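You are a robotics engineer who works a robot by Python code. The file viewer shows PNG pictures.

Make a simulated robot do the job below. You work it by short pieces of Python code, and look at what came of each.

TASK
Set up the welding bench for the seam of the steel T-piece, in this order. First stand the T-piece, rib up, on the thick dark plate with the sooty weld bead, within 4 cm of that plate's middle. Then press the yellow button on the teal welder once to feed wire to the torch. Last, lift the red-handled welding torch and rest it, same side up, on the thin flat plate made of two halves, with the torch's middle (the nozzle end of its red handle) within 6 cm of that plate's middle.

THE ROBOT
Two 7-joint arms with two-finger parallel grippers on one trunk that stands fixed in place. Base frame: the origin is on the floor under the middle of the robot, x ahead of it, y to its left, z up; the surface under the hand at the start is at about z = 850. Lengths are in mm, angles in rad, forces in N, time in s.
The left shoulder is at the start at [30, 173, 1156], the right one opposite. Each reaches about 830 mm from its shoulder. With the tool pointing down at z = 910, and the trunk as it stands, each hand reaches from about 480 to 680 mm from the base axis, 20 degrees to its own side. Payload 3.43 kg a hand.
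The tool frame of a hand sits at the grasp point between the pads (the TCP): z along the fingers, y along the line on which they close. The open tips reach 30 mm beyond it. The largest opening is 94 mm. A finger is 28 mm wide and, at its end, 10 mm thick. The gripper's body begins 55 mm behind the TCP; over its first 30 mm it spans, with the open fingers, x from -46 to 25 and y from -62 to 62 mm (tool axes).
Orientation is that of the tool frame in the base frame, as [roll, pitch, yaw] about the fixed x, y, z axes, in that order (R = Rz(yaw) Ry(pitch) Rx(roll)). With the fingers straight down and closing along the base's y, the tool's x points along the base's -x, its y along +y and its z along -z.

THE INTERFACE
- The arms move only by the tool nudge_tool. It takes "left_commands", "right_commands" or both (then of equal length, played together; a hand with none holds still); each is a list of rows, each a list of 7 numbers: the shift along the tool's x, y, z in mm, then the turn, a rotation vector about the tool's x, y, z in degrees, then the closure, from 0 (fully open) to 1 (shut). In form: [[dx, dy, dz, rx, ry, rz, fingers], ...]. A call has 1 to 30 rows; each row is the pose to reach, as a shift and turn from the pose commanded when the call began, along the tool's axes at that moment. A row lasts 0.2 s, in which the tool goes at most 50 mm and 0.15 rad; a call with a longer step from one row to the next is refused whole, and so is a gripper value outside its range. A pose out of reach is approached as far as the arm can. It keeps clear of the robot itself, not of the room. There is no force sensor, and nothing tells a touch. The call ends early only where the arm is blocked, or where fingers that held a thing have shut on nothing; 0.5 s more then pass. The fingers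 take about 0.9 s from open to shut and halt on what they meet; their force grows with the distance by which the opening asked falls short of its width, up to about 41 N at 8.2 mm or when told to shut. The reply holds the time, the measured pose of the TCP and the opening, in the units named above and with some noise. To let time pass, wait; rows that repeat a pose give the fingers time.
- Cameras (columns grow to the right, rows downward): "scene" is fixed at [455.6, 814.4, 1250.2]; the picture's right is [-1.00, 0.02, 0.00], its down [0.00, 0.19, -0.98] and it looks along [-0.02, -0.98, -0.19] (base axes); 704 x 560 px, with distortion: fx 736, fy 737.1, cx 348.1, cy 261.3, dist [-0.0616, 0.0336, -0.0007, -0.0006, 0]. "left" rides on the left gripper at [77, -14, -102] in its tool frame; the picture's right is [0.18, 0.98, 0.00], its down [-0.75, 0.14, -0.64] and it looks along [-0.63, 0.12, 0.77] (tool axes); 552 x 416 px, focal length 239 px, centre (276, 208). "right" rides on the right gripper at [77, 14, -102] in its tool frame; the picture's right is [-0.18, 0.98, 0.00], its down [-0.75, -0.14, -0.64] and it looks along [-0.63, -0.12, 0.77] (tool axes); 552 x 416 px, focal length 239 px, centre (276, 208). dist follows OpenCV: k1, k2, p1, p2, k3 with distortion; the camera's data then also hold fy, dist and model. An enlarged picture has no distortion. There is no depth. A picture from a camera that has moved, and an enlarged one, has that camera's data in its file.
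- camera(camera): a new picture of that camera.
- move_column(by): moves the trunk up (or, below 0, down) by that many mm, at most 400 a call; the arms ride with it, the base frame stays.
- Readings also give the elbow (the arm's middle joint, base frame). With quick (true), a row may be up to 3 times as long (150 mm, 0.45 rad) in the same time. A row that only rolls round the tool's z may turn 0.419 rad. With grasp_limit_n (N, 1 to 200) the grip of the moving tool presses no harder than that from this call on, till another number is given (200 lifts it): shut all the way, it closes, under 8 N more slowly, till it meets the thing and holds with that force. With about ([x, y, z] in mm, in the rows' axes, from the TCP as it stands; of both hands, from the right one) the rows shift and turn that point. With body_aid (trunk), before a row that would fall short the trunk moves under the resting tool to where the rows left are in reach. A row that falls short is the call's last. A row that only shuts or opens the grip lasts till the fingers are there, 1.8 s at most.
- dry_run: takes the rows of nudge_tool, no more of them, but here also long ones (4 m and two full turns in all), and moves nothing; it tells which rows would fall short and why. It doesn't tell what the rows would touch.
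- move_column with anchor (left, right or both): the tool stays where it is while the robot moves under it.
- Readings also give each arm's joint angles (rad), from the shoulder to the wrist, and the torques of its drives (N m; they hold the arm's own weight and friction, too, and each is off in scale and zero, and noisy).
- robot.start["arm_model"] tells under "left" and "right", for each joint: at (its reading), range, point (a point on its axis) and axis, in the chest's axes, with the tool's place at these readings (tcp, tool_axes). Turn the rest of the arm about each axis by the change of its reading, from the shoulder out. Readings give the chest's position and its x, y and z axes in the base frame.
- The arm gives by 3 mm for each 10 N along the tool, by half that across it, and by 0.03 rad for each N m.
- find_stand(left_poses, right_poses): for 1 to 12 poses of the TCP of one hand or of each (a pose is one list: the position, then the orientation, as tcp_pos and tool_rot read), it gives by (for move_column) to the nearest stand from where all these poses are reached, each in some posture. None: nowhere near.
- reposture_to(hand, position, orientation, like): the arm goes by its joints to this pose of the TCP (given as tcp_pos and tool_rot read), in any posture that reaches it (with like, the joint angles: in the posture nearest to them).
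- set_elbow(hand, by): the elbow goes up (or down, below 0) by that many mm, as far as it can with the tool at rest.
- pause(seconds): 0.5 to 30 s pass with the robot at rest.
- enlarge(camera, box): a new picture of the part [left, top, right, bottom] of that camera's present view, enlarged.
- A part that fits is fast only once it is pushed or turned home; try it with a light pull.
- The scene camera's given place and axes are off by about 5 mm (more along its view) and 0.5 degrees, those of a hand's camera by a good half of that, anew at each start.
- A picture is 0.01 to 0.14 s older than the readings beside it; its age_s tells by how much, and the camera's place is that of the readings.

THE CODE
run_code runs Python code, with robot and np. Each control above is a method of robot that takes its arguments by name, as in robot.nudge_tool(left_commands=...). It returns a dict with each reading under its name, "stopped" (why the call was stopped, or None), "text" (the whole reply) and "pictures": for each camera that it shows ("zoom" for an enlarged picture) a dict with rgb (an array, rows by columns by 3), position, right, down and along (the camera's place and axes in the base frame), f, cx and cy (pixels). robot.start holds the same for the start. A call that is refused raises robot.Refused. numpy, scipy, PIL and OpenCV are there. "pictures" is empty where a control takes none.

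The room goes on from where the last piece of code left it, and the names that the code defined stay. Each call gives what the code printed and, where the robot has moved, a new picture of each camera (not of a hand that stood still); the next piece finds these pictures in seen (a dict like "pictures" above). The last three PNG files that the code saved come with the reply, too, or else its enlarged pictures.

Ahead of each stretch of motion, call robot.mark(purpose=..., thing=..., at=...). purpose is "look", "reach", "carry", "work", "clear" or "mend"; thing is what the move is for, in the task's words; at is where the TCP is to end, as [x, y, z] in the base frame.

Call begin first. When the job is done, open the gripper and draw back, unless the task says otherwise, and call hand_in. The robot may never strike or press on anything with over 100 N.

Request:
begin()

```text
The code runs in /workdir/runs/start0.
clock: 0.0
left_tcp_pos: [423.9, -66.6, 1136.0]
left_tool_rot: [3.141, 0.0, -3.141]
left_opening: 93.9
left_joint angles: [-0.642, 0.658, -0.014, 1.529, -0.295, 1.183, 0.773]
left_joint torques: [-3.27, -12.62, 3.61, -6.68, 0.13, -0.04, -0.02]
left_elbow: [211.6, 124.7, 1421.3]
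right_tcp_pos: [252.3, -380.5, 1161.3]
right_tool_rot: [-3.141, -0.001, -3.141]
right_opening: 93.7
right_joint angles: [0.524, -0.236, 0.012, 2.107, -0.335, 1.117, -0.386]
right_joint torques: [-1.12, -7.55, 0.88, -5.58, 0.07, 0.03, 0.04]
right_elbow: [-6.4, -264.2, 1468.0]
trunk travel left (down, up): [-273.0, 137.0]
chest position: [-1.1, -1.1, 1156.5]
chest axes: [[1.0, 0.0002, 0.0], [-0.0002, 1.0, 0.0], [0.0, 0.0, 1.0]]
at 0 s; pictures: scene, right, left
```

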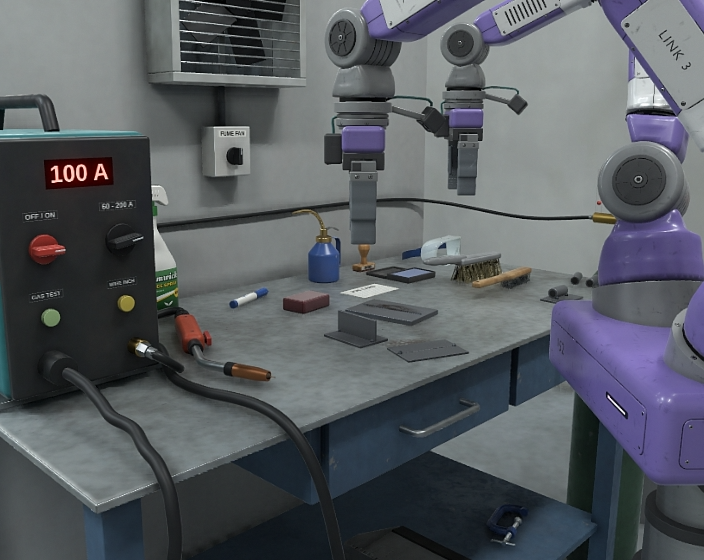

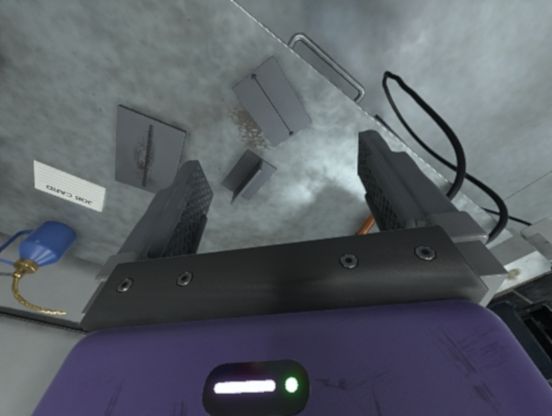

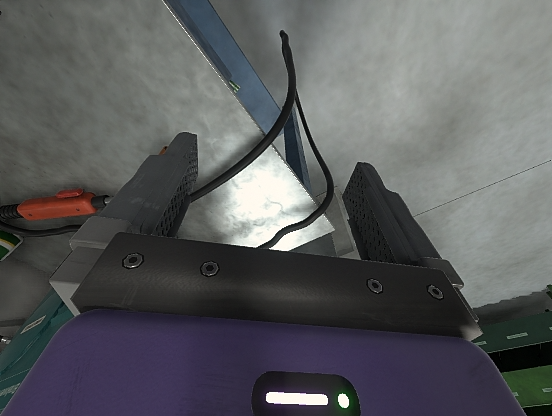

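```python
import json
print({k:(v if k not in('pictures',) else None) for k,v in robot.start.items()})
for c,p in robot.start['pictures'].items():
    print(c,{k:(v if k!='rgb' else v.shape) for k,v in p.items()})
from PIL import Image
Z={}
r=robot.enlarge(camera='scene',box=[300,270,480,380]); Z['s1']=r['pictures']['zoom']
r=robot.enlarge(camera='scene',box=[100,270,300,420]); Z['s2']=r['pictures']['zoom']
r=robot.enlarge(camera='right',box=[100,40,330,220]); Z['r1']=r['pictures']['zoom']
for c,p in Z.items():
    print(c,{k:(v if k!='rgb' else v.shape) for k,v in p.items()})
```

```text
{'stopped': None, 'text': 'clock: 0.0\nleft_tcp_pos: [423.9, -66.6, 1136.0]\nleft_tool_rot: [3.141, 0.0, -3.141]\nleft_opening: 93.9\nleft_joint angles: [-0.642, 0.658, -0.014, 1.529, -0.295, 1.183, 0.773]\nleft_joint torques: [-3.27, -12.62, 3.61, -6.68, 0.13, -0.04, -0.02]\nleft_elbow: [211.6, 124.7, 1421.3]\nright_tcp_pos: [252.3, -380.5, 1161.3]\nright_tool_rot: [-3.141, -0.001, -3.141]\nright_opening: 93.7\nright_joint angles: [0.524, -0.236, 0.012, 2.107, -0.335, 1.117, -0.386]\nright_joint torques: [-1.12, -7.55, 0.88, -5.58, 0.07, 0.03, 0.04]\nright_elbow: [-6.4, -264.2, 1468.0]\ntrunk travel left (down, up): [-273.0, 137.0]\nchest position: [-1.1, -1.1, 1156.5]\nchest axes: [[1.0, 0.0002, 0.0], [-0.0002, 1.0, 0.0], [0.0, 0.0, 1.0]]', 'clock': 0.0, 'left_tcp_pos': [423.9, -66.6, 1136.0], 'left_tool_rot': [3.141, 0.0, -3.141], 'left_opening': 93.9, 'left_joint angles': [-0.642, 0.658, -0.014, 1.529, -0.295, 1.183, 0.773], 'left_joint torques': [-3.27, -12.62, 3.61, -6.68, 0.13, -0.04, -0.02], 'left_elbow': [211.6, 124.7, 1421.3], 'right_tcp_pos': [252.3, -380.5, 1161.3], 'right_tool_rot': [-3.141, -0.001, -3.141], 'right_opening': 93.7, 'right_joint angles': [0.524, -0.236, 0.012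, 2.107, -0.335, 1.117, -0.386], 'right_joint torques': [-1.12, -7.55, 0.88, -5.58, 0.07, 0.03, 0.04], 'right_elbow': [-6.4, -264.2, 1468.0], 'trunk travel left (down, up)': [-273.0, 137.0], 'chest position': [-1.1, -1.1, 1156.5], 'chest axes': [[1.0, 0.0002, 0.0], [-0.0002, 1.0, 0.0], [0.0, 0.0, 1.0]], 'pictures': None, 'arm_model': {'left': {'at': [-0.64158, 0.65729, -0.01466, 1.52856, -0.29444, 1.18281, 0.77266], 'range': [[-2.25147, 2.25147], [-1.46608, 2.05949], [-2.56563, 2.56563], [0.03491, 2.56563], [-2.86234, 2.86234], [-2.00713, 2.00713], [-3.00197, 3.00197]], 'point': [[30.0, 119.2, -148.5], [30.0, 173.4, 0.0], [77.3, 166.5, 84.1], [210.6, 127.4, 265.4], [290.2, 64.3, 260.8], [424.3, -66.5, 184.3], [424.3, -66.5, 114.3]], 'axis': [[0.0, 0.3429, 0.9394], [0.5985, 0.7526, -0.2747], [-0.4895, 0.0721, -0.869], [0.5892, 0.762, -0.2687], [-0.663, 0.646, 0.3784], [0.6979, 0.7162, -0.0001], [0.0001, 0.0, 1.0]], 'slides': [False, False, False, False, False, False, False], 'tcp': [424.3, -66.5, -20.7], 'tool_axes': [[-1.0, -0.0002, 0.0001], [-0.0002, 1.0, 0.0], [-0.0001, 0.0, -1.0]]}, 'right': {'at': [0.52325, -0.23544, 0.01257, 2.10696, -0.33563, 1.11649, -0.38624], 'range': [[-2.25147, 2.25147], [-1.46608, 2.05949], [-2.56563, 2.56563], [0.03491, 2.56563], [-2.86234, 2.86234], [-2.00713, 2.00713], [-3.00197, 3.00197]], 'point': [[30.0, -119.2, -148.5], [30.0, -173.4, 0.0], [10.5, -195.1, 92.2], [-5.0, -264.3, 309.4], [83.5, -312.9, 297.7], [252.0, -381.3, 208.9], [252.0, -381.2, 138.9]], 'axis': [[0.0, 0.3429, -0.9394], [0.4997, 0.8137, 0.297], [-0.2021, -0.2239, 0.9534], [0.4891, 0.8203, 0.2963], [0.8327, -0.338, -0.4387], [0.3763, 0.9265, 0.0003], [0.0002, 0.0003, -1.0]], 'slides': [False, False, False, False, False, False, False], 'tcp': [252.0, -381.2, 3.9], 'tool_axes':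 [[-1.0, -0.0004, -0.0002], [-0.0004, 1.0, 0.0003], [0.0002, 0.0003, -1.0]]}}}
scene {'position': array([ 455.6,  814.4, 1250.2]), 'right': array([-0.9998,  0.0185,  0.    ]), 'down': array([ 0.0035,  0.1905, -0.9817]), 'along': array([-0.0182, -0.9815, -0.1905]), 'f': 736.0, 'cx': 348.1, 'cy': 261.3, 'fy': 737.1, 'dist': array([-0.0616,  0.0336, -0.0007, -0.0006,  0.    ]), 'model': 'radial', 'age_s': 0.063, 'rgb': (560, 704, 3)}
right {'position': array([ 175.4, -365.9, 1262.6]), 'right': array([0.1837, 0.983 , 0.0018]), 'down': array([ 0.7541, -0.142 ,  0.6413]), 'along': array([ 0.6306, -0.1164, -0.7673]), 'f': 239.2, 'cx': 276.0, 'cy': 208.0, 'age_s': 0.047, 'rgb': (416, 552, 3)}
left {'position': array([ 346.8,  -81.6, 1236.8]), 'right': array([-1.843e-01,  9.828e-01,  1.000e-04]), 'down': array([0.7527, 0.1411, 0.643 ]), 'along': array([ 0.632 ,  0.1186, -0.7659]), 'f': 239.2, 'cx': 276.0, 'cy': 208.0, 'age_s': 0.03, 'rgb': (416, 552, 3)}
s1 {'position': array([ 455.6,  814.4, 1250.2]), 'right': array([-0.9998,  0.0185,  0.    ]), 'down': array([ 0.0035,  0.1905, -0.9817]), 'along': array([-0.0182, -0.9815, -0.1905]), 'f': 2868.6, 'cx': 187.6, 'cy': 32.6, 'age_s': 0.063, 'rgb': (563, 704, 3)}
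s2 {'position': array([ 455.6,  814.4, 1250.2]), 'right': array([-0.9998,  0.0185,  0.    ]), 'down': array([ 0.0035,  0.1905, -0.9817]), 'along': array([-0.0182, -0.9815, -0.1905]), 'f': 2562.2, 'cx': 871.2, 'cy': -12.0, 'age_s': 0.063, 'rgb': (563, 704, 3)}
r1 {'position': array([ 175.4, -365.9, 1262.6]), 'right': array([0.1837, 0.983 , 0.0018]), 'down': array([ 0.7541, -0.142 ,  0.6413]), 'along': array([ 0.6306, -0.1164, -0.7673]), 'f': 552.7, 'cx': 417.0, 'cy': 388.3, 'age_s': 0.047, 'rgb': (416, 552, 3)}
at 0 s; pictures: 002_zoom.png, 003_zoom.png, 004_zoom.png
```

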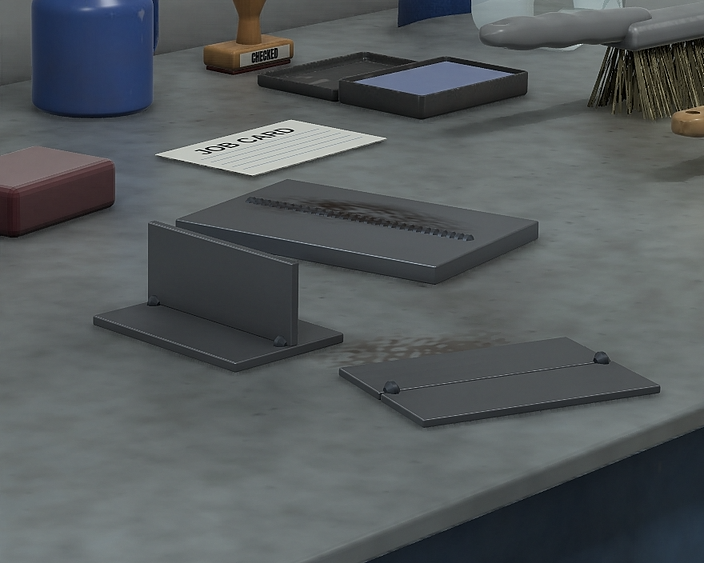

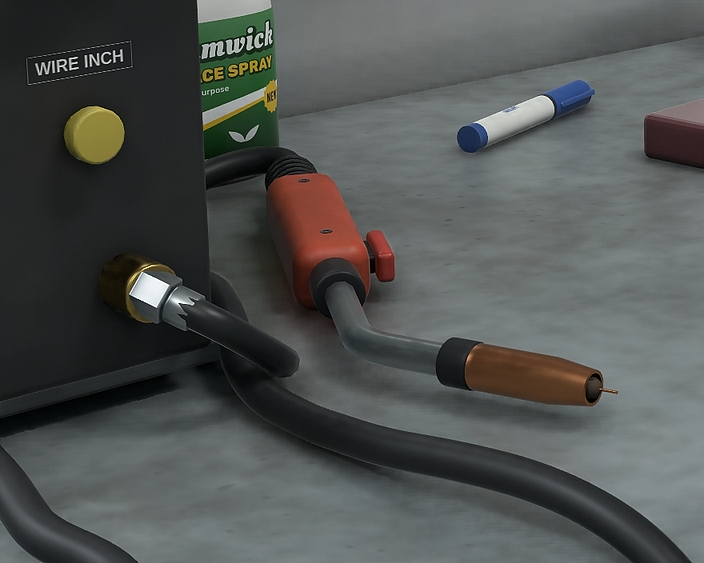

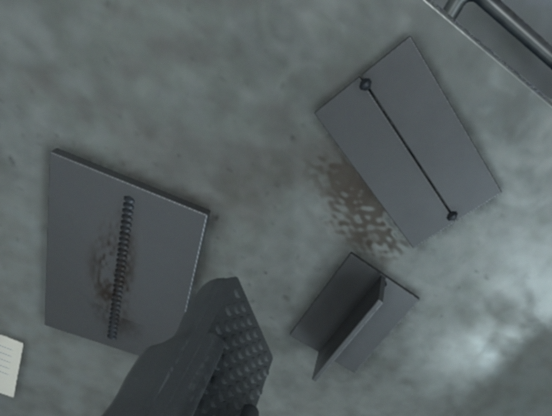

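```python
import cv2
def ray(p,u,v):
    if 'dist' in p and p.get('dist') is not None:
        K=np.array([[p['f'],0,p['cx']],[0,p.get('fy',p['f']),p['cy']],[0,0,1]])
        x,y=cv2.undistortPoints(np.array([[[u,v]]],float),K,np.array(p['dist']))[0,0]
    else:
        x=(u-p['cx'])/p['f'];y=(v-p['cy'])/p['f']
    d=np.array(p['along'])+x*np.array(p['right'])+y*np.array(p['down'])
    return np.array(p['position'],float),d/np.linalg.norm(d)
def onz(p,u,v,z):
    o,d=ray(p,u,v); return o+d*(z-o[2])/d[2]
def tri(*obs):
    A=np.zeros((3,3));b=np.zeros(3);R=[]
    for p,u,v in obs:
        o,d=ray(p,u,v);M=np.eye(3)-np.outer(d,d);A+=M;b+=M@o;R.append((o,M))
    x=np.linalg.solve(A,b)
    return x.round(1),[round(float(np.linalg.norm(M@(x-o))),1) for o,M in R]
def proj(p,X):
    d=np.array(X,float)-p['position']
    x=d@p['right']/(d@p['along']);y=d@p['down']/(d@p['along'])
    if 'dist' in p and p.get('dist') is not None:
        k1,k2,p1,p2,k3=p['dist'];r2=x*x+y*y;s=1+k1*r2+k2*r2*r2+k3*r2**3
        x,y=x*s+2*p1*x*y+p2*(r2+2*x*x),y*s+p1*(r2+2*y*y)+2*p2*x*y
    return np.array([p['cx']+p['f']*x,p['cy']+p.get('fy',p['f'])*y])
s1,r1=Z['s1'],Z['r1']
print('thin corners')
for a,b in [((339,369),(416,247)),((424,420),(501,188)),((660,386),(411,36)),((565,337),(315,112)),((391,387),(452,215)),((601,357),(365,84))]:
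    print(tri((s1,*a),(r1,*b)))
print('thick')
for a,b in [((435,268),(208,213)),((538,222),(52,152)),((287,180),(45,324))]:
    print(tri((s1,*a),(r1,*b)))
print('T')
for a,b in [((236,363),(418,297)),((343,333),(352,253)),((296,263),(382,298)),((151,222),(314,379)),((93,317),(354,373))]:
    print(tri((s1,*a),(r1,*b)))
r=robot.enlarge(camera='right',box=[210,135,290,215]); Z['r2']=r['pictures']['zoom']
r=robot.enlarge(camera='scene',box=[315,295,400,360]); Z['s3']=r['pictures']['zoom']
r=robot.enlarge(camera='left',box=[0,120,200,280]); Z['l1']=r['pictures']['zoom']
```

```text
thin corners
(array([ 365. , -401.4,  861.8]), [1.2, 1.2])
(array([ 332.9, -332.4,  860.9]), [2.5, 2.5])
(array([ 226.8, -378.6,  861. ]), [0.9, 0.9])
(array([ 257.5, -449.8,  861.3]), [1.1, 1.1])
(array([ 344.4, -370.2,  863.4]), [1.6, 1.6])
(array([ 247. , -412.7,  863.4]), [1.1, 1.1])
thick
(array([ 307.6, -546.7,  867.1]), [1.1, 1.1])
(array([ 246. , -632.6,  868.1]), [0.1, 0.1])
(array([ 371.8, -722.1,  868.7]), [0.5, 0.5])
T
(array([ 409.8, -408.2,  862.2]), [1.9, 1.9])
(array([ 359.8, -451.4,  863.2]), [1.0, 1.0])
(array([ 382.3, -430.7,  901.9]), [1.7, 1.7])
(array([ 447.5, -504.2,  901.9]), [1.3, 1.3])
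(array([ 475.6, -480.3,  863. ]), [0.5, 0.5])
at 0 s; pictures: 005_zoom.png, 006_zoom.png, 007_zoom.png
```

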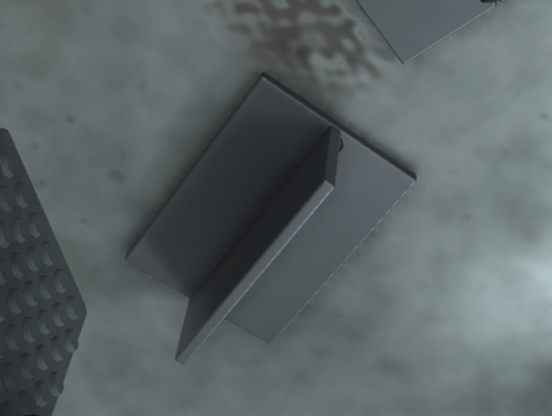

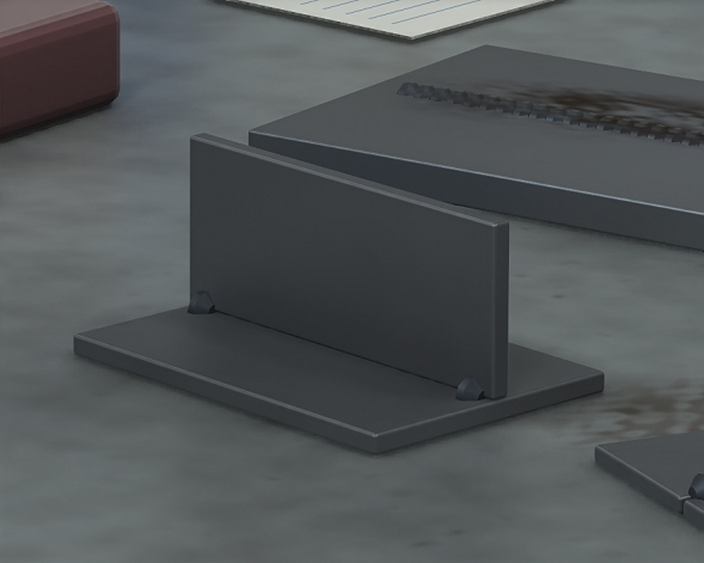

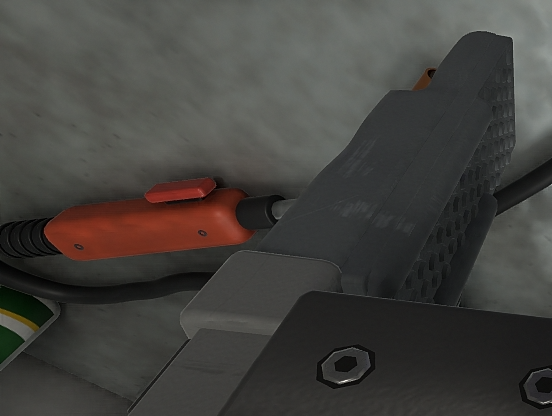

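```python
s2,s3,r2,l1=Z['s2'],Z['s3'],Z['r2'],Z['l1']
print('T')
for a,b in [((376,436),(416,179)),((604,374),(263,75)),((502,223),(329,184)),((198,135),(179,360)),((75,336),(271,344))]:
    print(tri((s3,*a),(r2,*b)))
print(onz(r2,125,259,862))
print('torch')
for a,b in [((304,181),(78,246)),((326,231),(203,233))]:
    print(tri((s2,*a),(l1,*b)))
r=robot.enlarge(camera='scene',box=[0,120,220,420]); Z['s4']=r['pictures']['zoom']
r=robot.enlarge(camera='left',box=[0,220,160,416]); Z['l2']=r['pictures']['zoom']
r=robot.enlarge(camera='right',box=[330,160,552,330]); Z['r3']=r['pictures']['zoom']
```

```text
T
(array([ 410.7, -407.4,  862.8]), [1.1, 1.1])
(array([ 359.9, -452.2,  862.4]), [0.9, 0.9])
(array([ 383.6, -432.1,  902.1]), [0.6, 0.6])
(array([ 447.4, -504.2,  902.3]), [1.0, 1.0])
(array([ 475. , -479.5,  863.5]), [0.7, 0.7])
[ 424.08687797 -524.64031775  862.        ]
torch
(array([ 727.9, -484. ,  897.3]), [0.7, 0.7])
(array([ 698.6, -390.8,  897.1]), [0.3, 0.3])
at 0 s; pictures: 008_zoom.png, 009_zoom.png, 010_zoom.png
```

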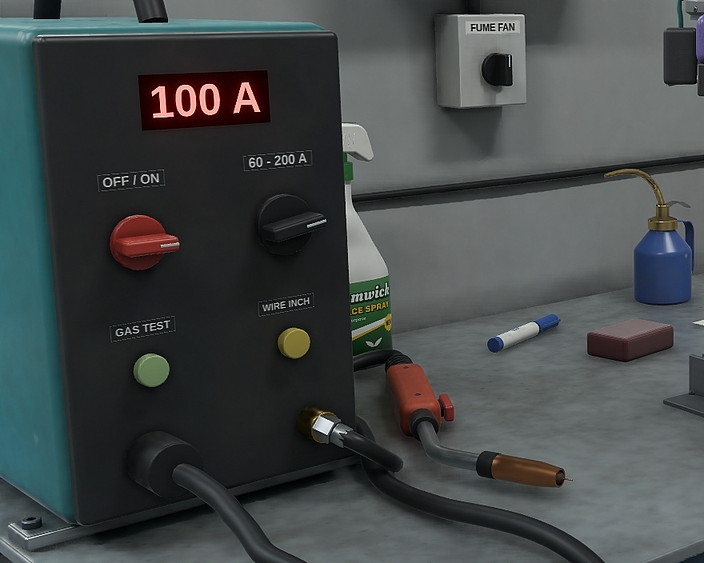

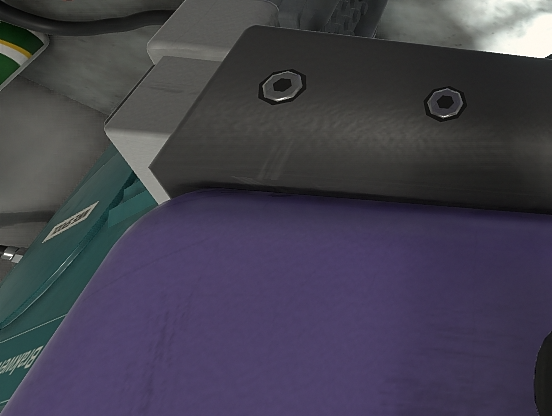

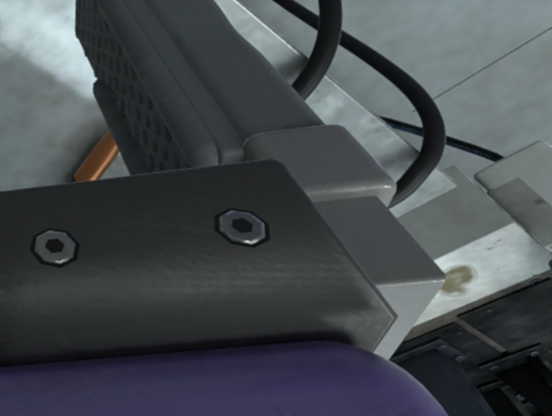

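```python
def ortho(p,z=857,x0=50,x1=1100,y0=-1050,y1=250,s=0.8):
    W=int((y1-y0)*s);H=int((x1-x0)*s)
    ys=y1-np.arange(W)/s;xs=x1-np.arange(H)/s
    Y,X=np.meshgrid(ys,xs)
    d=np.stack([X,Y,np.full_like(X,z)],-1)-p['position']
    zz=d@p['along'];x=d@p['right']/zz;y=d@p['down']/zz
    if p.get('dist') is not None:
        k1,k2,p1,p2,k3=p['dist'];r2_=x*x+y*y;ss=1+k1*r2_+k2*r2_*r2_
        x,y=x*ss+2*p1*x*y+p2*(r2_+2*x*x),y*ss+p1*(r2_+2*y*y)+2*p2*x*y
    u=(p['cx']+p['f']*x);v=(p['cy']+p.get('fy',p['f'])*y);u[zz<=0]=-1
    im=cv2.remap(np.ascontiguousarray(p['rgb']),u.astype('f4'),v.astype('f4'),cv2.INTER_CUBIC)
    for gx in range(int(np.ceil(x0/100))*100,x1,100):
        r_=int((x1-gx)*s);cv2.line(im,(0,r_),(W,r_),(0,160,160),1);cv2.putText(im,str(gx),(2,r_-2),0,0.4,(255,255,0))
    for gy in range(int(np.ceil(y0/100))*100,y1,100):
        c_=int((y1-gy)*s);cv2.line(im,(c_,0),(c_,H),(0,160,160),1);cv2.putText(im,str(gy),(c_+2,12),0,0.4,(255,255,0))
    return im
P0=robot.start['pictures']
for c in ['scene','left','right']:
    Image.fromarray(ortho(P0[c])).save(f'o_{c}.png')
```

```text
at 0 s; pictures: o_scene.png, o_left.png, o_right.png
```

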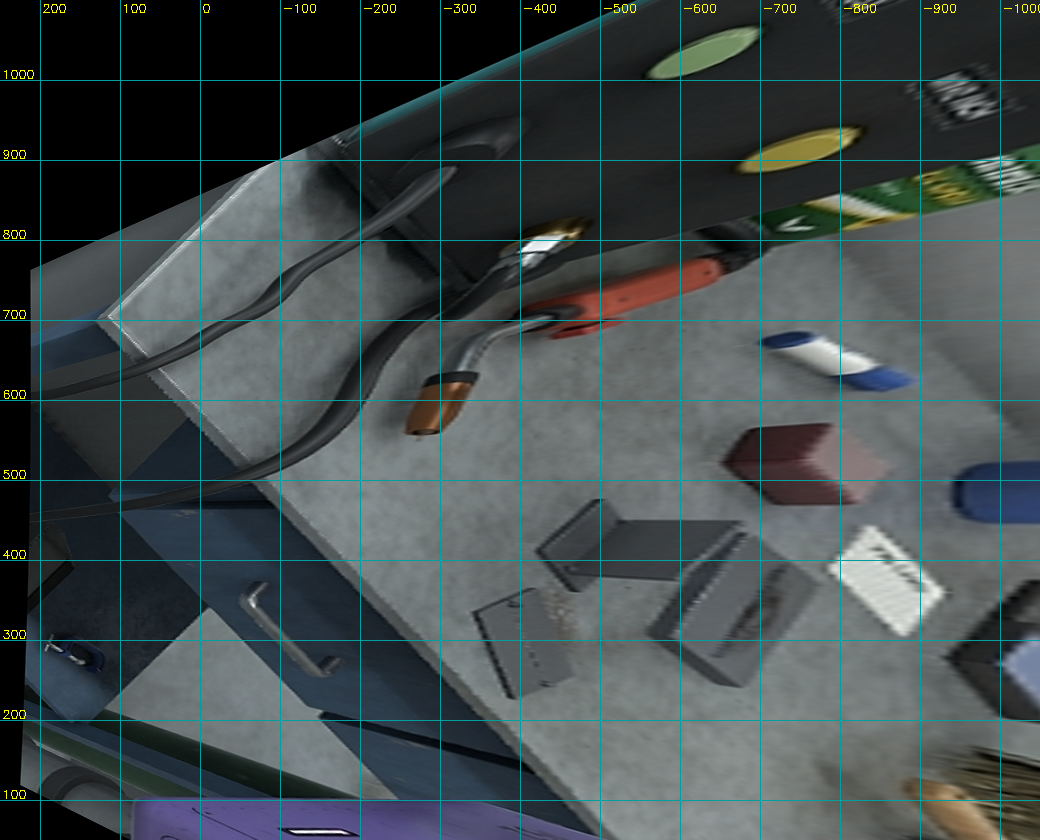

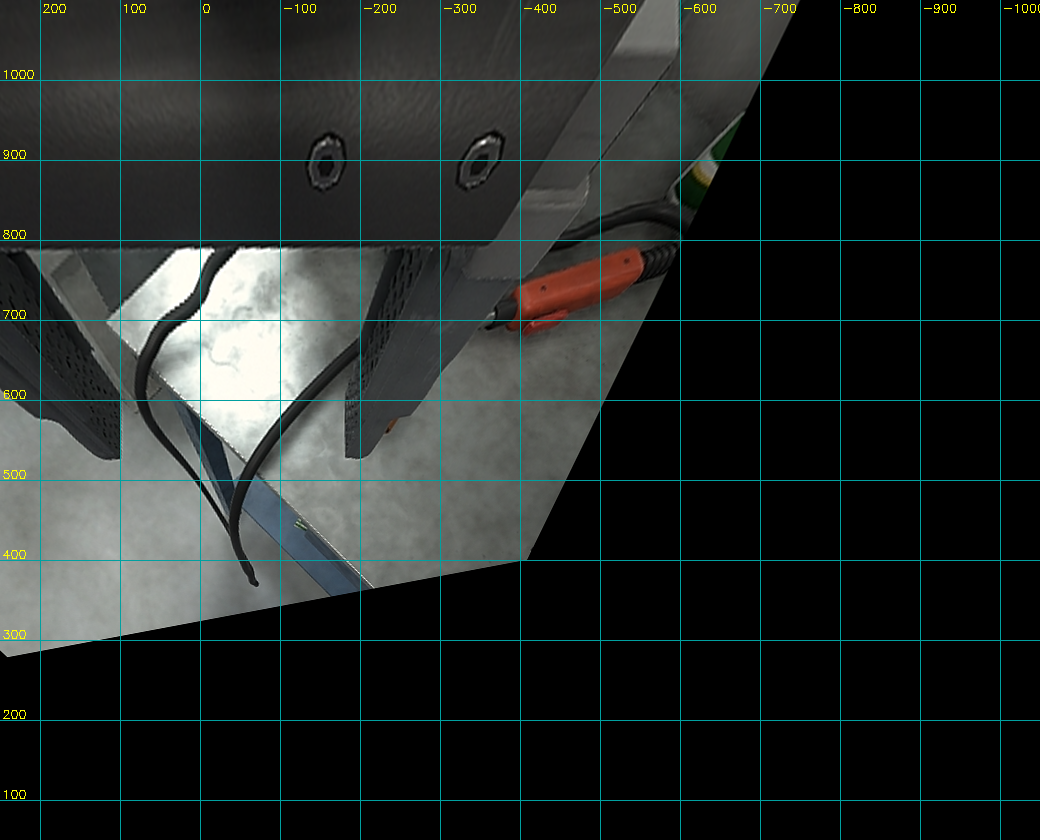

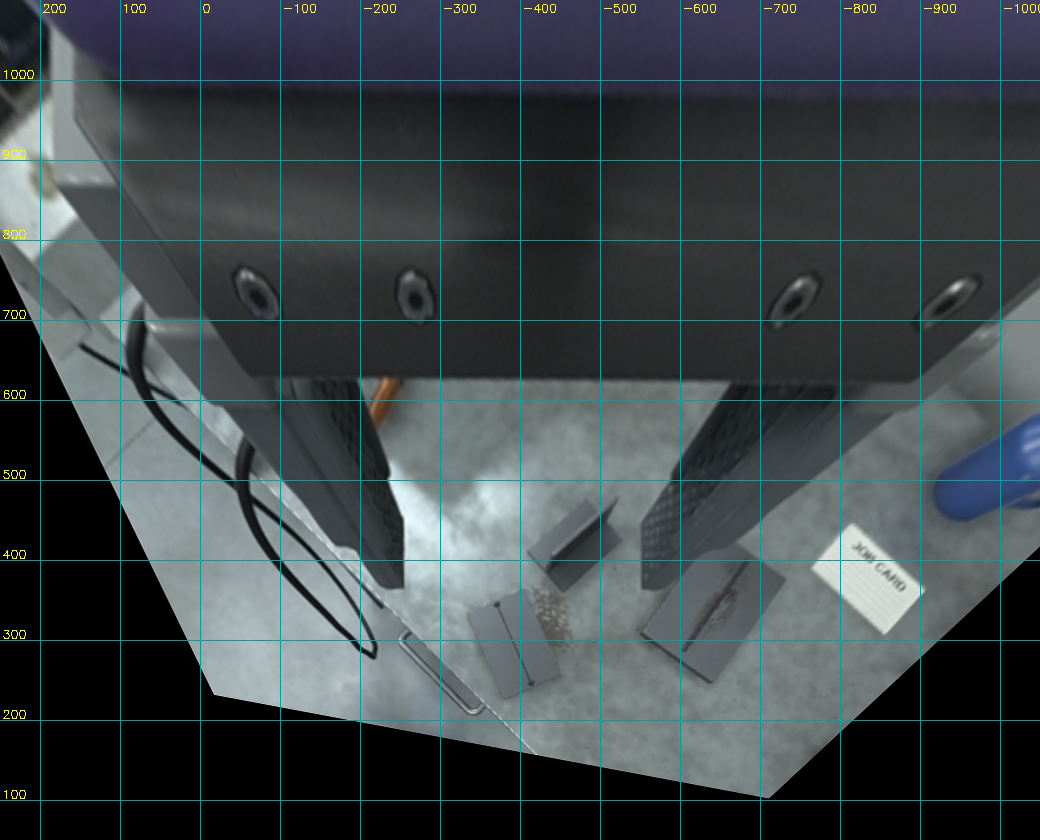

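```python
r=robot.enlarge(camera='scene',box=[340,285,445,340]); Z['s5']=r['pictures']['zoom']
r=robot.enlarge(camera='scene',box=[145,295,245,385]); Z['s6']=r['pictures']['zoom']
r=robot.enlarge(camera='left',box=[0,165,120,255]); Z['l3']=r['pictures']['zoom']
```

```text
at 0 s; pictures: 011_zoom.png, 012_zoom.png, 013_zoom.png
```

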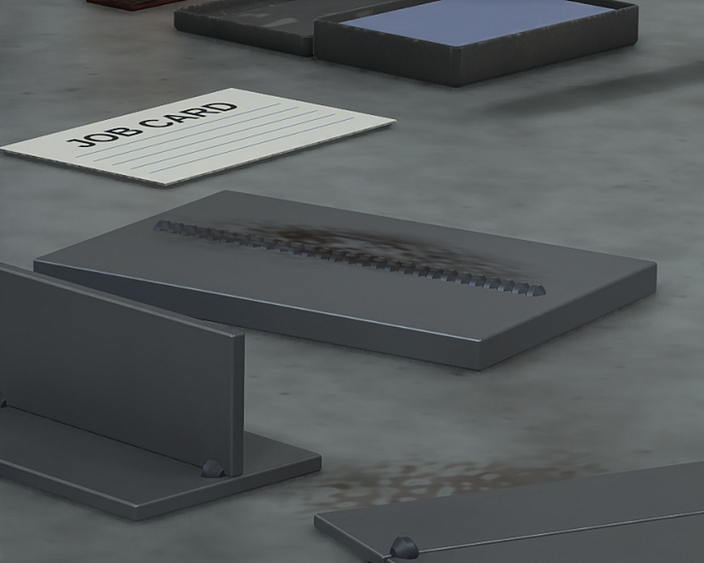

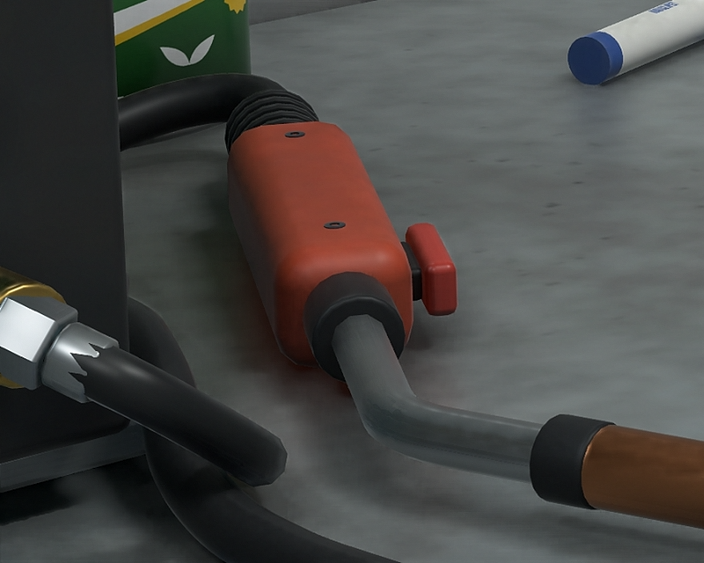

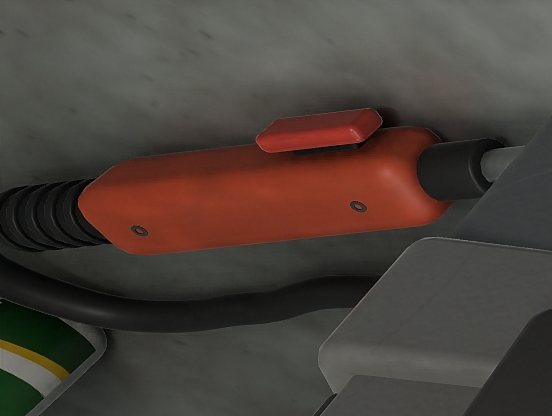

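```python
from scipy.spatial.transform import Rotation as Rot, Slerp
from scipy.optimize import least_squares
s4,s5,s6,l3=Z['s4'],Z['s5'],Z['s6'],Z['l3']
print('screws',tri((s6,294,134),(l3,139,231)),tri((s6,334,225),(l3,358,206)))
print('collar front',tri((s6,361,340),(l3,490,165)))
print('trigger rear top',tri((s6,420,226),(l3,260,143)),'front top',tri((s6,441,266),(l3,358,134)))
print('thick',[onz(s5,*q,868).round(1) for q in [(481,341),(657,262),(226,190),(34,260)]], 'foot',onz(s5,481,370,857).round(1))
print('nozzle tip',onz(s2,595,386,877),'bend',onz(s2,358,340,877))
print('welder foot',onz(s4,28,551,857),onz(s6,143,455,857),onz(s6,0,493,857))
for z in (863,866,869): print(z,'face bottom',onz(s4,78,525,z).round(1),onz(s6,128,425,z).round(1))
AM=robot.start['arm_model']
def fk(side,q,chest=np.array([-1.1,-1.1,1156.5])):
    m=AM[side];R=np.eye(3);t=np.zeros(3);pts=[]
    for i in range(7):
        p=np.array(m['point'][i]);a=np.array(m['axis'][i]);a=a/np.linalg.norm(a)
        pts.append(R@p+t+chest)
        Ri=Rot.from_rotvec(a*(q[i]-m['at'][i])).as_matrix()
        t=t+R@(p-Ri@p);R=R@Ri
    return R@np.array(m['tcp'])+t+chest,R@np.array(m['tool_axes']).T,pts
for q4 in (0.04,0.2,0.4,0.5,0.6,0.8,1.0):
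    q=list(AM['right']['at']);q[3]=q4
    _,_,pts=fk('right',q);print(q4,np.linalg.norm(pts[5]-pts[1]).round(1))
```

```text
screws (array([ 728.1, -483.2,  897.9]), [0.8, 0.8]) (array([ 698.8, -391.5,  896.7]), [0.3, 0.3])
collar front (array([ 684. , -347.2,  878.1]), [0.2, 0.2])
trigger rear top (array([ 682.4, -429.4,  885.2]), [0.3, 0.3]) front top (array([ 669.7, -388.9,  885.8]), [0.3, 0.3])
thick [array([ 308. , -547.2,  868. ]), array([ 245.2, -634.9,  868. ]), array([ 371.5, -728.2,  868. ]), array([ 434.7, -640.7,  868. ])] foot [ 306.9 -555.5  857. ]
nozzle tip [ 553.65698135 -223.51316882  877.        ] bend [ 664.97212203 -285.6213337   877.        ]
welder foot [ 932.31234936 -128.89399377  857.        ] [ 735.21420264 -317.04531761  857.        ] [ 764.59071515 -288.8374342   857.        ]
863 face bottom [ 910.7 -163.5  863. ] [ 740.2 -323.3  863. ]
866 face bottom [ 907.1 -155.9  866. ] [ 738.  -314.5  866. ]
869 face bottom [ 903.6 -148.4  869. ] [ 735.8 -305.7  869. ]
0.04 621.3
0.2 624.0
0.4 621.8
0.5 618.4
0.6 613.4
0.8 598.8
1.0 578.3
at 0 s; pictures: none, as the robot has not moved
```

```python
from scipy.interpolate import PchipInterpolator
def rpy2R(r): return Rot.from_euler('xyz',r).as_matrix()
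def Rdown(yaw): return Rot.from_euler('z',yaw,degrees=True).as_matrix()@np.diag([-1.,1,-1])
CMD={s:[np.array(robot.start[s+'_tcp_pos']),rpy2R(robot.start[s+'_tool_rot']),0.0] for s in('left','right')}
LAST=robot.start
def path(side,wps,step=38,astep=0.12,n=None,ease=0.6):
    P=[CMD[side][0]]+[np.array(w[0],float) for w in wps];Rs=[CMD[side][1]]+[w[1] for w in wps];G=[CMD[side][2]]+[w[2] for w in wps]
    d=[max(np.linalg.norm(P[i+1]-P[i])/step,Rot.from_matrix(Rs[i].T@Rs[i+1]).magnitude()/astep,0.3) for i in range(len(wps))]
    s=np.r_[0,np.cumsum(d)]
    fp=PchipInterpolator(s,np.array(P));sl=Slerp(s,Rot.from_matrix(Rs))
    N=n or max(1,int(np.ceil(s[-1]*(1+0.57*ease))))
    t=np.arange(1,N+1)/N;u=np.clip(((1-ease)*t+ease*(1-np.cos(np.pi*t))/2)*s[-1],0,s[-1])
    return [(fp(x),sl(x).as_matrix(),float(np.interp(x,s,G))) for x in u]
def rows(side,poses):
    p0,R0,_=CMD[side]
    return [[*map(float,R0.T@(p-p0)),*map(float,Rot.from_matrix(R0.T@R).as_rotvec(degrees=True)),float(g)] for p,R,g in poses]
def show(r,sides=('right',)):
    print('t',r['clock'],'stopped',r['stopped'],'chest',r['chest position'])
    for s in sides:
        print(s,r[s+'_tcp_pos'],r[s+'_tool_rot'],'open',r[s+'_opening'],'\n q',r[s+'_joint angles'],'\n tq',r[s+'_joint torques'],'elbow',r[s+'_elbow'])
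        print(' err',(np.array(r[s+'_tcp_pos'])-CMD[s][0]).round(1),Rot.from_matrix(rpy2R(r[s+'_tool_rot'])@CMD[s][1].T).as_rotvec(degrees=True).round(2))
def run(right=None,left=None,**kw):
    global LAST
    a={}
    if right: a['right_commands']=rows('right',right)
    if left: a['left_commands']=rows('left',left)
    r=robot.nudge_tool(**a,**kw);LAST=r
    if right: CMD['right']=list(right[-1])
    if left: CMD['left']=list(left[-1])
    show(r,[s for s,v in(('right',right),('left',left)) if v]);return r
RT=Rdown(-48.5)
pp=path('right',[([400,-459,1030],Rdown(-44),0.45),([416,-467.3,965],RT,0.5)])
print(len(pp),robot.dry_run(right_commands=rows('right',pp))['text'])
robot.mark(purpose='reach',thing='steel T-piece',at=[416,-467,900])
r=run(right=pp)
```

```text
11 every row is in reach
t 2.7 stopped None chest [-1.1, -1.1, 1156.5]
right [415.3, -467.2, 964.0] [3.141, -0.006, 2.298] open 48.0 
 q [0.548, 0.581, -0.094, 1.585, -0.321, 0.799, 0.428] 
 tq [-3.85, -17.23, 0.44, -4.89, 0.12, -0.11, 0.06] elbow [204.1, -362.5, 1352.9]
 err [-0.7  0.1 -1. ] [0.28 0.2  0.17]
at 3 s; pictures: scene, right
```

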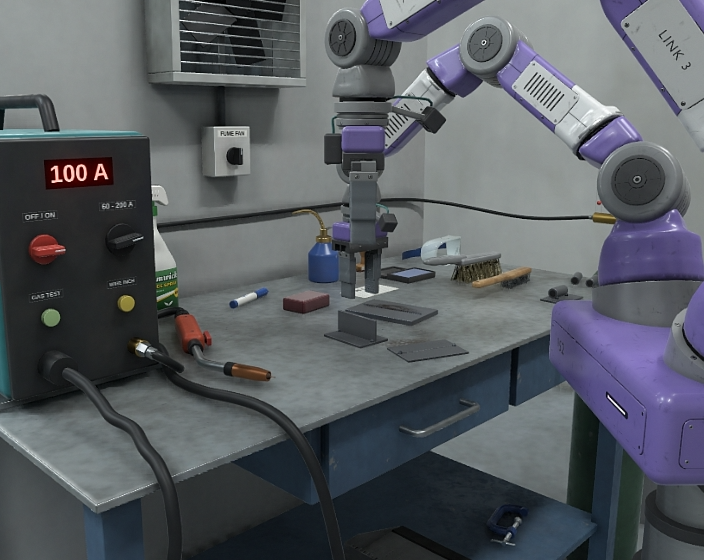

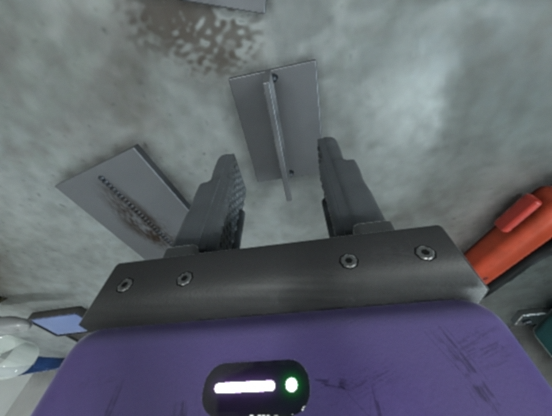

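```python
P1=dict(seen)
r=robot.enlarge(camera='right',box=[200,50,350,210]); Z['r4']=r4=r['pictures']['zoom']
r=robot.enlarge(camera='scene',box=[310,260,410,355]); Z['s7']=s7=r['pictures']['zoom']
r=robot.enlarge(camera='right',box=[440,170,552,350]); Z['r5']=r5=r['pictures']['zoom']
for X in [(410.7,-407.4,862.8),(359.9,-452.2,862.4),(383.6,-432.1,902.1),(447.4,-504.2,902.3),(424,-524.6,862)]: print(proj(r4,X).round(1))
p=np.array(LAST['right_tcp_pos']);R=rpy2R(LAST['right_tool_rot'])
for sy in(-1,1): print('tip',proj(s7,p+R@np.array([0,sy*24,30])).round(1))
```

```text
[376.    5.2]
[140.6  55.6]
[239.3  64.7]
[304.2 386.8]
[221.5 334.5]
tip [393.4 213.8]
tip [278.1 239.5]
at 3 s; pictures: 017_zoom.png, 018_zoom.png, 019_zoom.png
```

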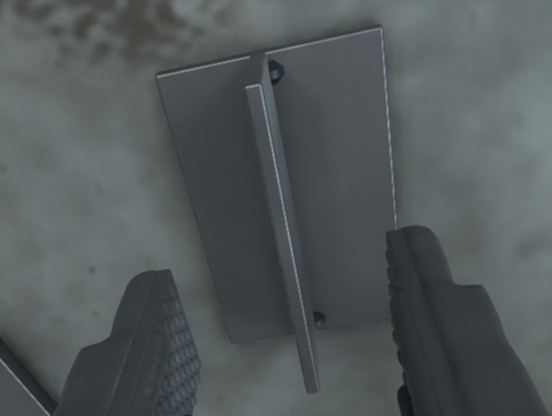

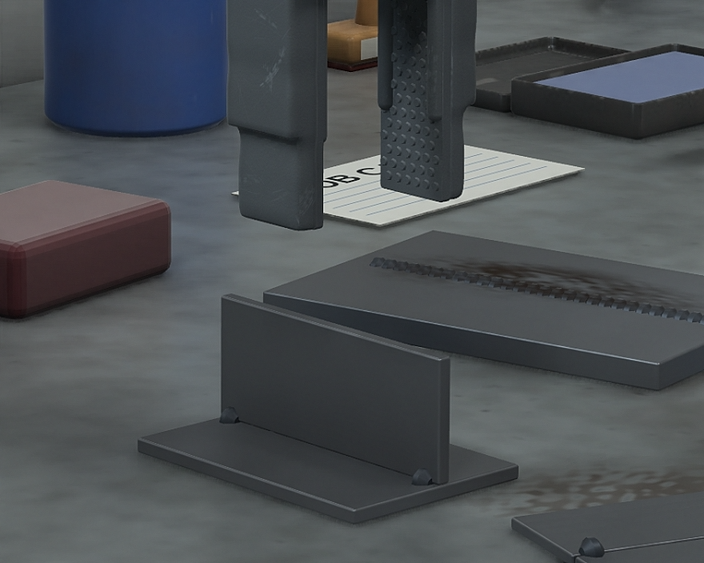

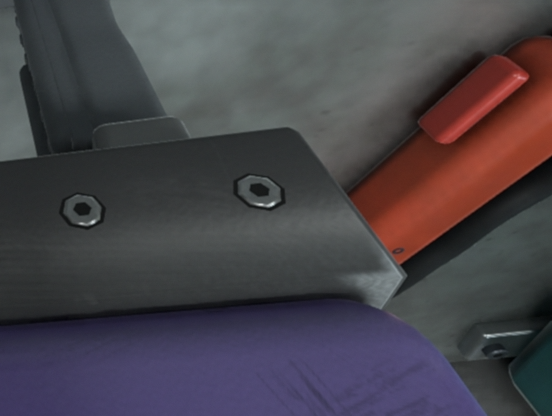

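```python
def intool(pic,u,v,zt,p,R):
    o,d=ray(pic,u,v);o=R.T@(o-p);d=R.T@d;return (o+d*(zt-o[2])/d[2]).round(1)
print(intool(r4,168,270,29,p,R),intool(r4,388,232,29,p,R))
for a,b in [((416,179),(382,28)),((263,75),(157,76)),((329,184),(253,86)),((179,360),(313,392)),((125,259),(232,343))]:
    print(tri((r2,*a),(r4,*b)))
r=robot.enlarge(camera='scene',box=[325,180,405,260]); Z['s8']=s8=r['pictures']['zoom']
pl=np.array(LAST['left_tcp_pos']);Rl=rpy2R(LAST['left_tool_rot'])
for sy in(-47,47,57): print('tip',proj(s8,pl+Rl@np.array([0,sy,30])).round(1))
r=robot.enlarge(camera='left',box=[150,110,400,260]); Z['l4']=l4=r['pictures']['zoom']
```

```text
[ 14.9 -22.9  29. ] [14.8 27.4 29. ]
(array([ 418.7, -410.2,  846.6]), [1.5, 1.5])
(array([ 365.3, -456.4,  849.1]), [1.6, 1.6])
(array([ 389.3, -435.2,  891.4]), [1.3, 1.3])
(array([ 453.6, -508.1,  894.3]), [1.5, 1.5])
(array([ 430.7, -529.5,  853.4]), [1.6, 1.6])
tip [312.5 376.8]
tip [332.2 464.8]
tip [334.6 475.3]
at 3 s; pictures: 020_zoom.png, 021_zoom.png
```

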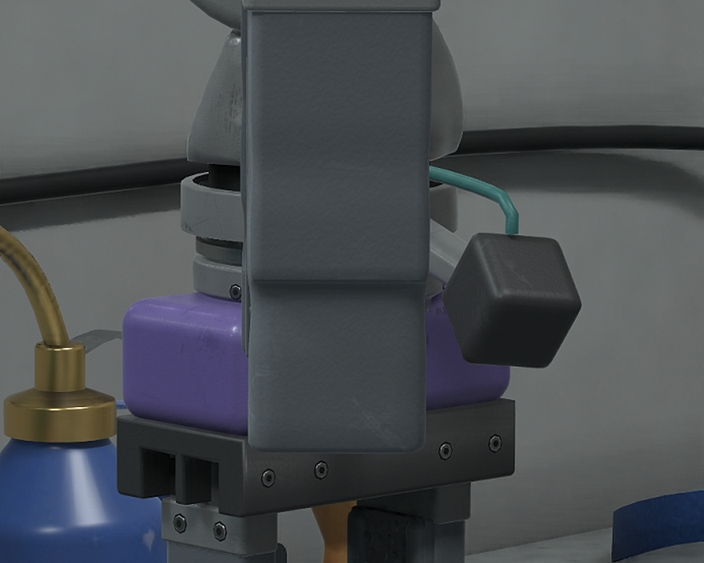

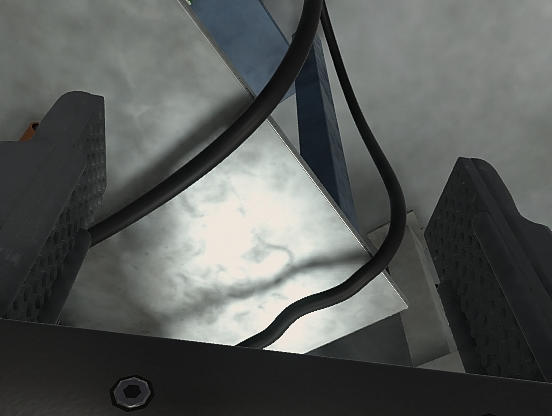

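```python
def pose(r,s): return np.array(r[s+'_tcp_pos']),rpy2R(r[s+'_tool_rot'])
def corr(pic,cam,x):
    k={'scene':0,'right':6,'left':12}[cam];dp=x[k:k+3];dr=x[k+3:k+6]
    A=np.array([pic['right'],pic['down'],pic['along']]).T
    A2=A@Rot.from_rotvec(np.radians(dr)).as_matrix()
    q=dict(pic);q['position']=pic['position']+A@dp;q['right'],q['down'],q['along']=A2.T;return q
OBS={ # name: list of (cam,pic,u,v,sigma px)
'T1':[('scene',s3,376,436,3),('right',r2,416,179,2),('right',r4,382,28,1.5)],
'T2':[('scene',s3,604,374,3),('right',r2,263,75,2),('right',r4,157,76,1.5)],
'R1':[('scene',s3,502,223,3),('right',r2,329,184,2),('right',r4,253,86,1.5)],
'R2':[('scene',s3,198,135,3),('right',r2,179,360,2),('right',r4,313,392,1.5)],
'T3':[('scene',s3,75,336,3),('right',r2,271,344,2)],
'T4':[('right',r2,125,259,2),('right',r4,232,343,1.5)],
'n1':[('scene',s1,339,369,2),('right',r1,416,247,1.5)],
'n2':[('scene',s1,424,420,2),('right',r1,501,190,1.5)],
'n3':[('scene',s1,660,386,2),('right',r1,411,38,1.5)],
'n4':[('scene',s1,565,337,2),('right',r1,315,113,1.5)],
'k1':[('scene',s5,481,341,3),('right',r1,208,214,1.5),('right',P1['right'],134,147,1)],
'k2':[('scene',s5,657,262,3),('right',r1,51,153,1.5),('right',P1['right'],55,186,1)],
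'k3':[('scene',s5,226,190,3),('right',r1,45,324,1.5)],
'sc1':[('scene',s6,294,134,2),('left',l3,139,231,1.5),('right',r5,398,251,1.5)],
'sc2':[('scene',s6,334,225,2),('left',l3,358,206,1.5)],
'bc':[('scene',P0['scene'],96,505,1.5),('left',l4,408,308,2)],
}
R1pose=pose(LAST,'right');R0pose=pose(robot.start,'right');L0pose=pose(robot.start,'left')
def campose(pic,side):
    # tool pose that belongs to a hand picture
    b=P0[side];p0,R0=pose(robot.start,side)
    A0=np.array([b['right'],b['down'],b['along']]).T;A=np.array([pic['right'],pic['down'],pic['along']]).T
    R=A@A0.T@R0;return pic['position']-R@np.array([77,14 if side=='right' else -14,-102]),R
TOBS=[] # (cam,pic,pose,fn(g)->tool point,u,v,sigma)
scr=lambda k:(lambda g:np.array([g[0],[-g[2],-g[3],g[3],g[2]][k],g[1]]))
for k,uv in enumerate([(124.5,285.5),(185,278.5),(348.7,261),(426,253)]): TOBS.append(('right',P0['right'],campose(P0['right'],'right'),scr(k),*uv,1))
for k,uv in enumerate([(133,260.5),(210,269),(375,286),(435,292)]): TOBS.append(('left',P0['left'],campose(P0['left'],'left'),scr(k),*uv,1))
for k,uv in enumerate([(495,443),(445,451),(321,469),(268,477)]): TOBS.append(('scene',s8,R1pose,scr(k),*uv,4))
TOBS.append(('scene',s8,L0pose,lambda g:np.array([0,55,30]),337,451,6))
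TOBS.append(('scene',s7,R1pose,lambda g:np.array([0,-24,30]),412,196,5))
TOBS.append(('scene',s7,R1pose,lambda g:np.array([0,33,30]),272,224,5))
TOBS.append(('right',r4,campose(r4,'right'),lambda g:np.array([g[4],-24-g[5],29]),168,270,3))
TOBS.append(('right',r4,campose(r4,'right'),lambda g:np.array([g[4],24+g[5],29]),388,232,3))
TOBS.append(('left',l4,campose(l4,'left'),lambda g:np.array([g[4],-47-g[5],29]),103,96,3))
TOBS.append(('left',l4,campose(l4,'left'),lambda g:np.array([g[4],47+g[5],29]),459,158,3))
def bundle():
    names=list(OBS)
    X0=np.array([tri(*[(o[1],o[2],o[3]) for o in OBS[n]])[0] for n in names])
    g0=np.array([25,-65,48,25,13.5,0.5])
    def res(x):
        out=list(x[:18]/np.array([3.5,3.5,7,.35,.35,.35]+[2,2,3,.2,.2,.2]*2));g=x[18:24]
        out+=list((g-g0)/np.array([1.5,10,10,10,1,1]))
        for n,X in zip(names,x[24:].reshape(-1,3)):
            for cam,pic,u,v,s in OBS[n]:
                s=np.hypot(s,0 if cam=='scene' else pic['f']*0.002)
                out+=list((proj(corr(pic,cam,x),X)-[u,v])/s)
        for cam,pic,(p,R),fn,u,v,s in TOBS: out+=list((proj(corr(pic,cam,x),p+R@fn(g))-[u,v])/s)
        return np.array(out)
    so=least_squares(res,np.r_[np.zeros(18),g0,X0.ravel()],loss='soft_l1')
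    print('cams',so.x[:18].reshape(3,6).round(2),'g',so.x[18:24].round(1),'rms',np.sqrt(np.mean(so.fun**2)).round(2),'max',np.abs(so.fun).max().round(2))
    PT=dict(zip(names,so.x[24:].reshape(-1,3)))
    for n in names: print(n,PT[n].round(1))
    return so.x[:18],PT
CX,PT=bundle()
```

```text
cams [[  4.47   2.43 -11.46  -0.1   -0.4   -0.15]
 [ -0.46   1.     0.82  -0.12  -0.52  -0.14]
 [ -0.85  -0.8    1.28  -0.09   0.06   0.18]] g [ 25.  -64.9  39.8  21.8  14.2   1.2] rms 0.44 max 2.6
T1 [ 415.6 -413.9  855.1]
T2 [ 364.3 -459.3  854.7]
R1 [ 388.1 -438.2  895.2]
R2 [ 453.3 -511.9  895.2]
T3 [ 481.  -487.1  855.5]
T4 [ 429.5 -532.8  855.9]
n1 [ 369.1 -407.   854.5]
n2 [ 337.1 -336.6  854.3]
n3 [ 229.1 -383.2  854. ]
n4 [ 260.3 -456.2  854. ]
k1 [ 311.3 -555.8  859.8]
k2 [ 248.3 -644.8  860.2]
k3 [ 377.2 -737.6  859.9]
sc1 [ 738.  -494.   887.4]
sc2 [ 707.4 -399.   887.4]
bc [707.9 122.2 851.1]
at 3 s; pictures: none, as the robot has not moved
```

```python
robot.mark(purpose='reach',thing='steel T-piece',at=[421,-475,893])
pp=path('right',[([421,-474.3,925],RT,0.58),([421.3,-474.8,893],RT,0.72)],step=28)
pp.append((pp[-1][0],RT,1.0))
r=run(right=pp)
r=robot.enlarge(camera='scene',box=[310,270,410,360])
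```

```text
t 4.7 stopped None chest [-1.1, -1.1, 1156.5]
right [421.3, -475.8, 892.7] [-3.141, -0.002, 2.298] open 9.4 
 q [0.588, 0.749, -0.108, 1.522, -0.321, 0.682, 0.415] 
 tq [-4.99, -19.64, 0.25, -3.9, 0.04, -0.04, 0.1] elbow [232.6, -376.7, 1309.4]
 err [ 0.  -1.  -0.3] [0.06 0.1  0.17]
at 5 s; pictures: scene, right, 023_zoom.png
```

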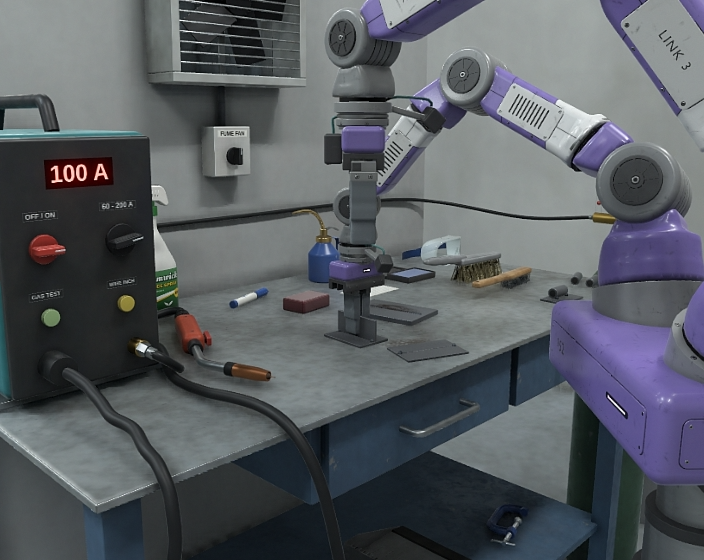

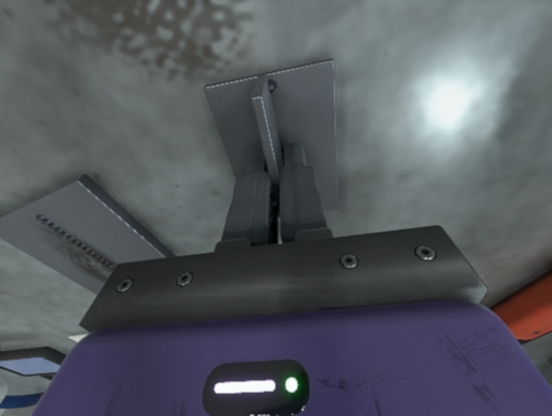

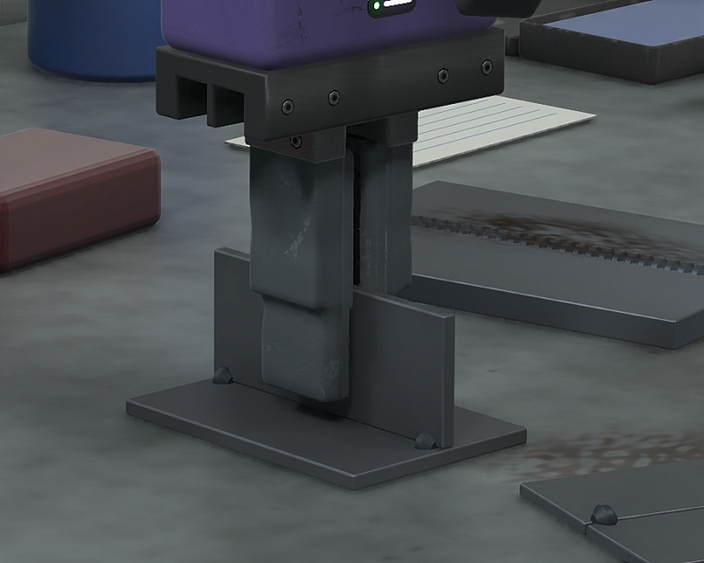

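```python
r=robot.camera(camera='right');print(r.get('right_opening'))
assert 2<r['right_opening']<7.5
RP=Rdown(-36)
robot.mark(purpose='carry',thing='steel T-piece',at=[344,-647,903])
pp=path('right',[([420,-478,930],RT,1),([383,-561,955],Rdown(-42),1),([345,-644,935],RP,1),([344,-647,912],RP,1)],step=30)
pp+=[(np.array([344,-647,z]),RP,1) for z in(907,903.3)]
r=run(right=pp)
r=robot.enlarge(camera='scene',box=[340,255,445,340])
```

```text
None
Traceback (most recent call last):
  File "code12", line 3, in <module>
    assert 2<r['right_opening']<7.5
             ~^^^^^^^^^^^^^^^^^
KeyError: 'right_opening'
at 5 s; pictures: none, as the robot has not moved
```

```python
print(r.keys(),r['text'])
r=robot.enlarge(camera='right',box=[215,120,335,250])
```

```text
dict_keys(['stopped', 'text', 'taken', 'pictures']) taken
at 5 s; pictures: 026_zoom.png
```

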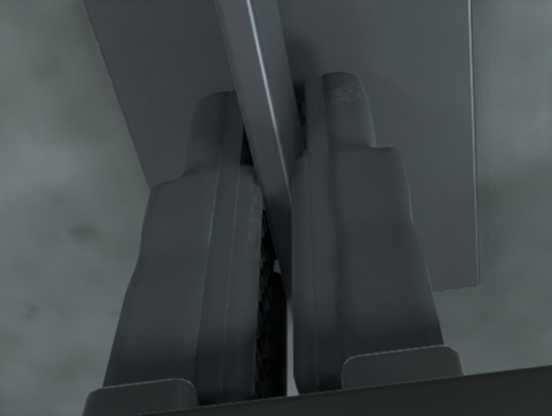

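```python
zz=r['pictures']['zoom'];p,R=campose(zz,'right');zc=corr(zz,'right',CX)
print(intool(zc,237,93,29,p,R),intool(zc,305,84,29,p,R))
print('rib top edges',intool(zc,216,2,-2.5,p,R),intool(zc,249,2,-2.5,p,R),intool(zc,254,160,-2.5,p,R),intool(zc,281,160,-2.5,p,R))
print('rib foot',intool(zc,278,2,37.5,p,R))
```

```text
[14.1 -7.3 29. ] [13.5  5.4 29. ]
rib top edges [41.9 -2.2 -2.5] [41.1  2.1 -2.5] [17.8 -2.2 -2.5] [17.1  1.7 -2.5]
rib foot [26.2  2.7 37.5]
at 5 s; pictures: none, as the robot has not moved
```

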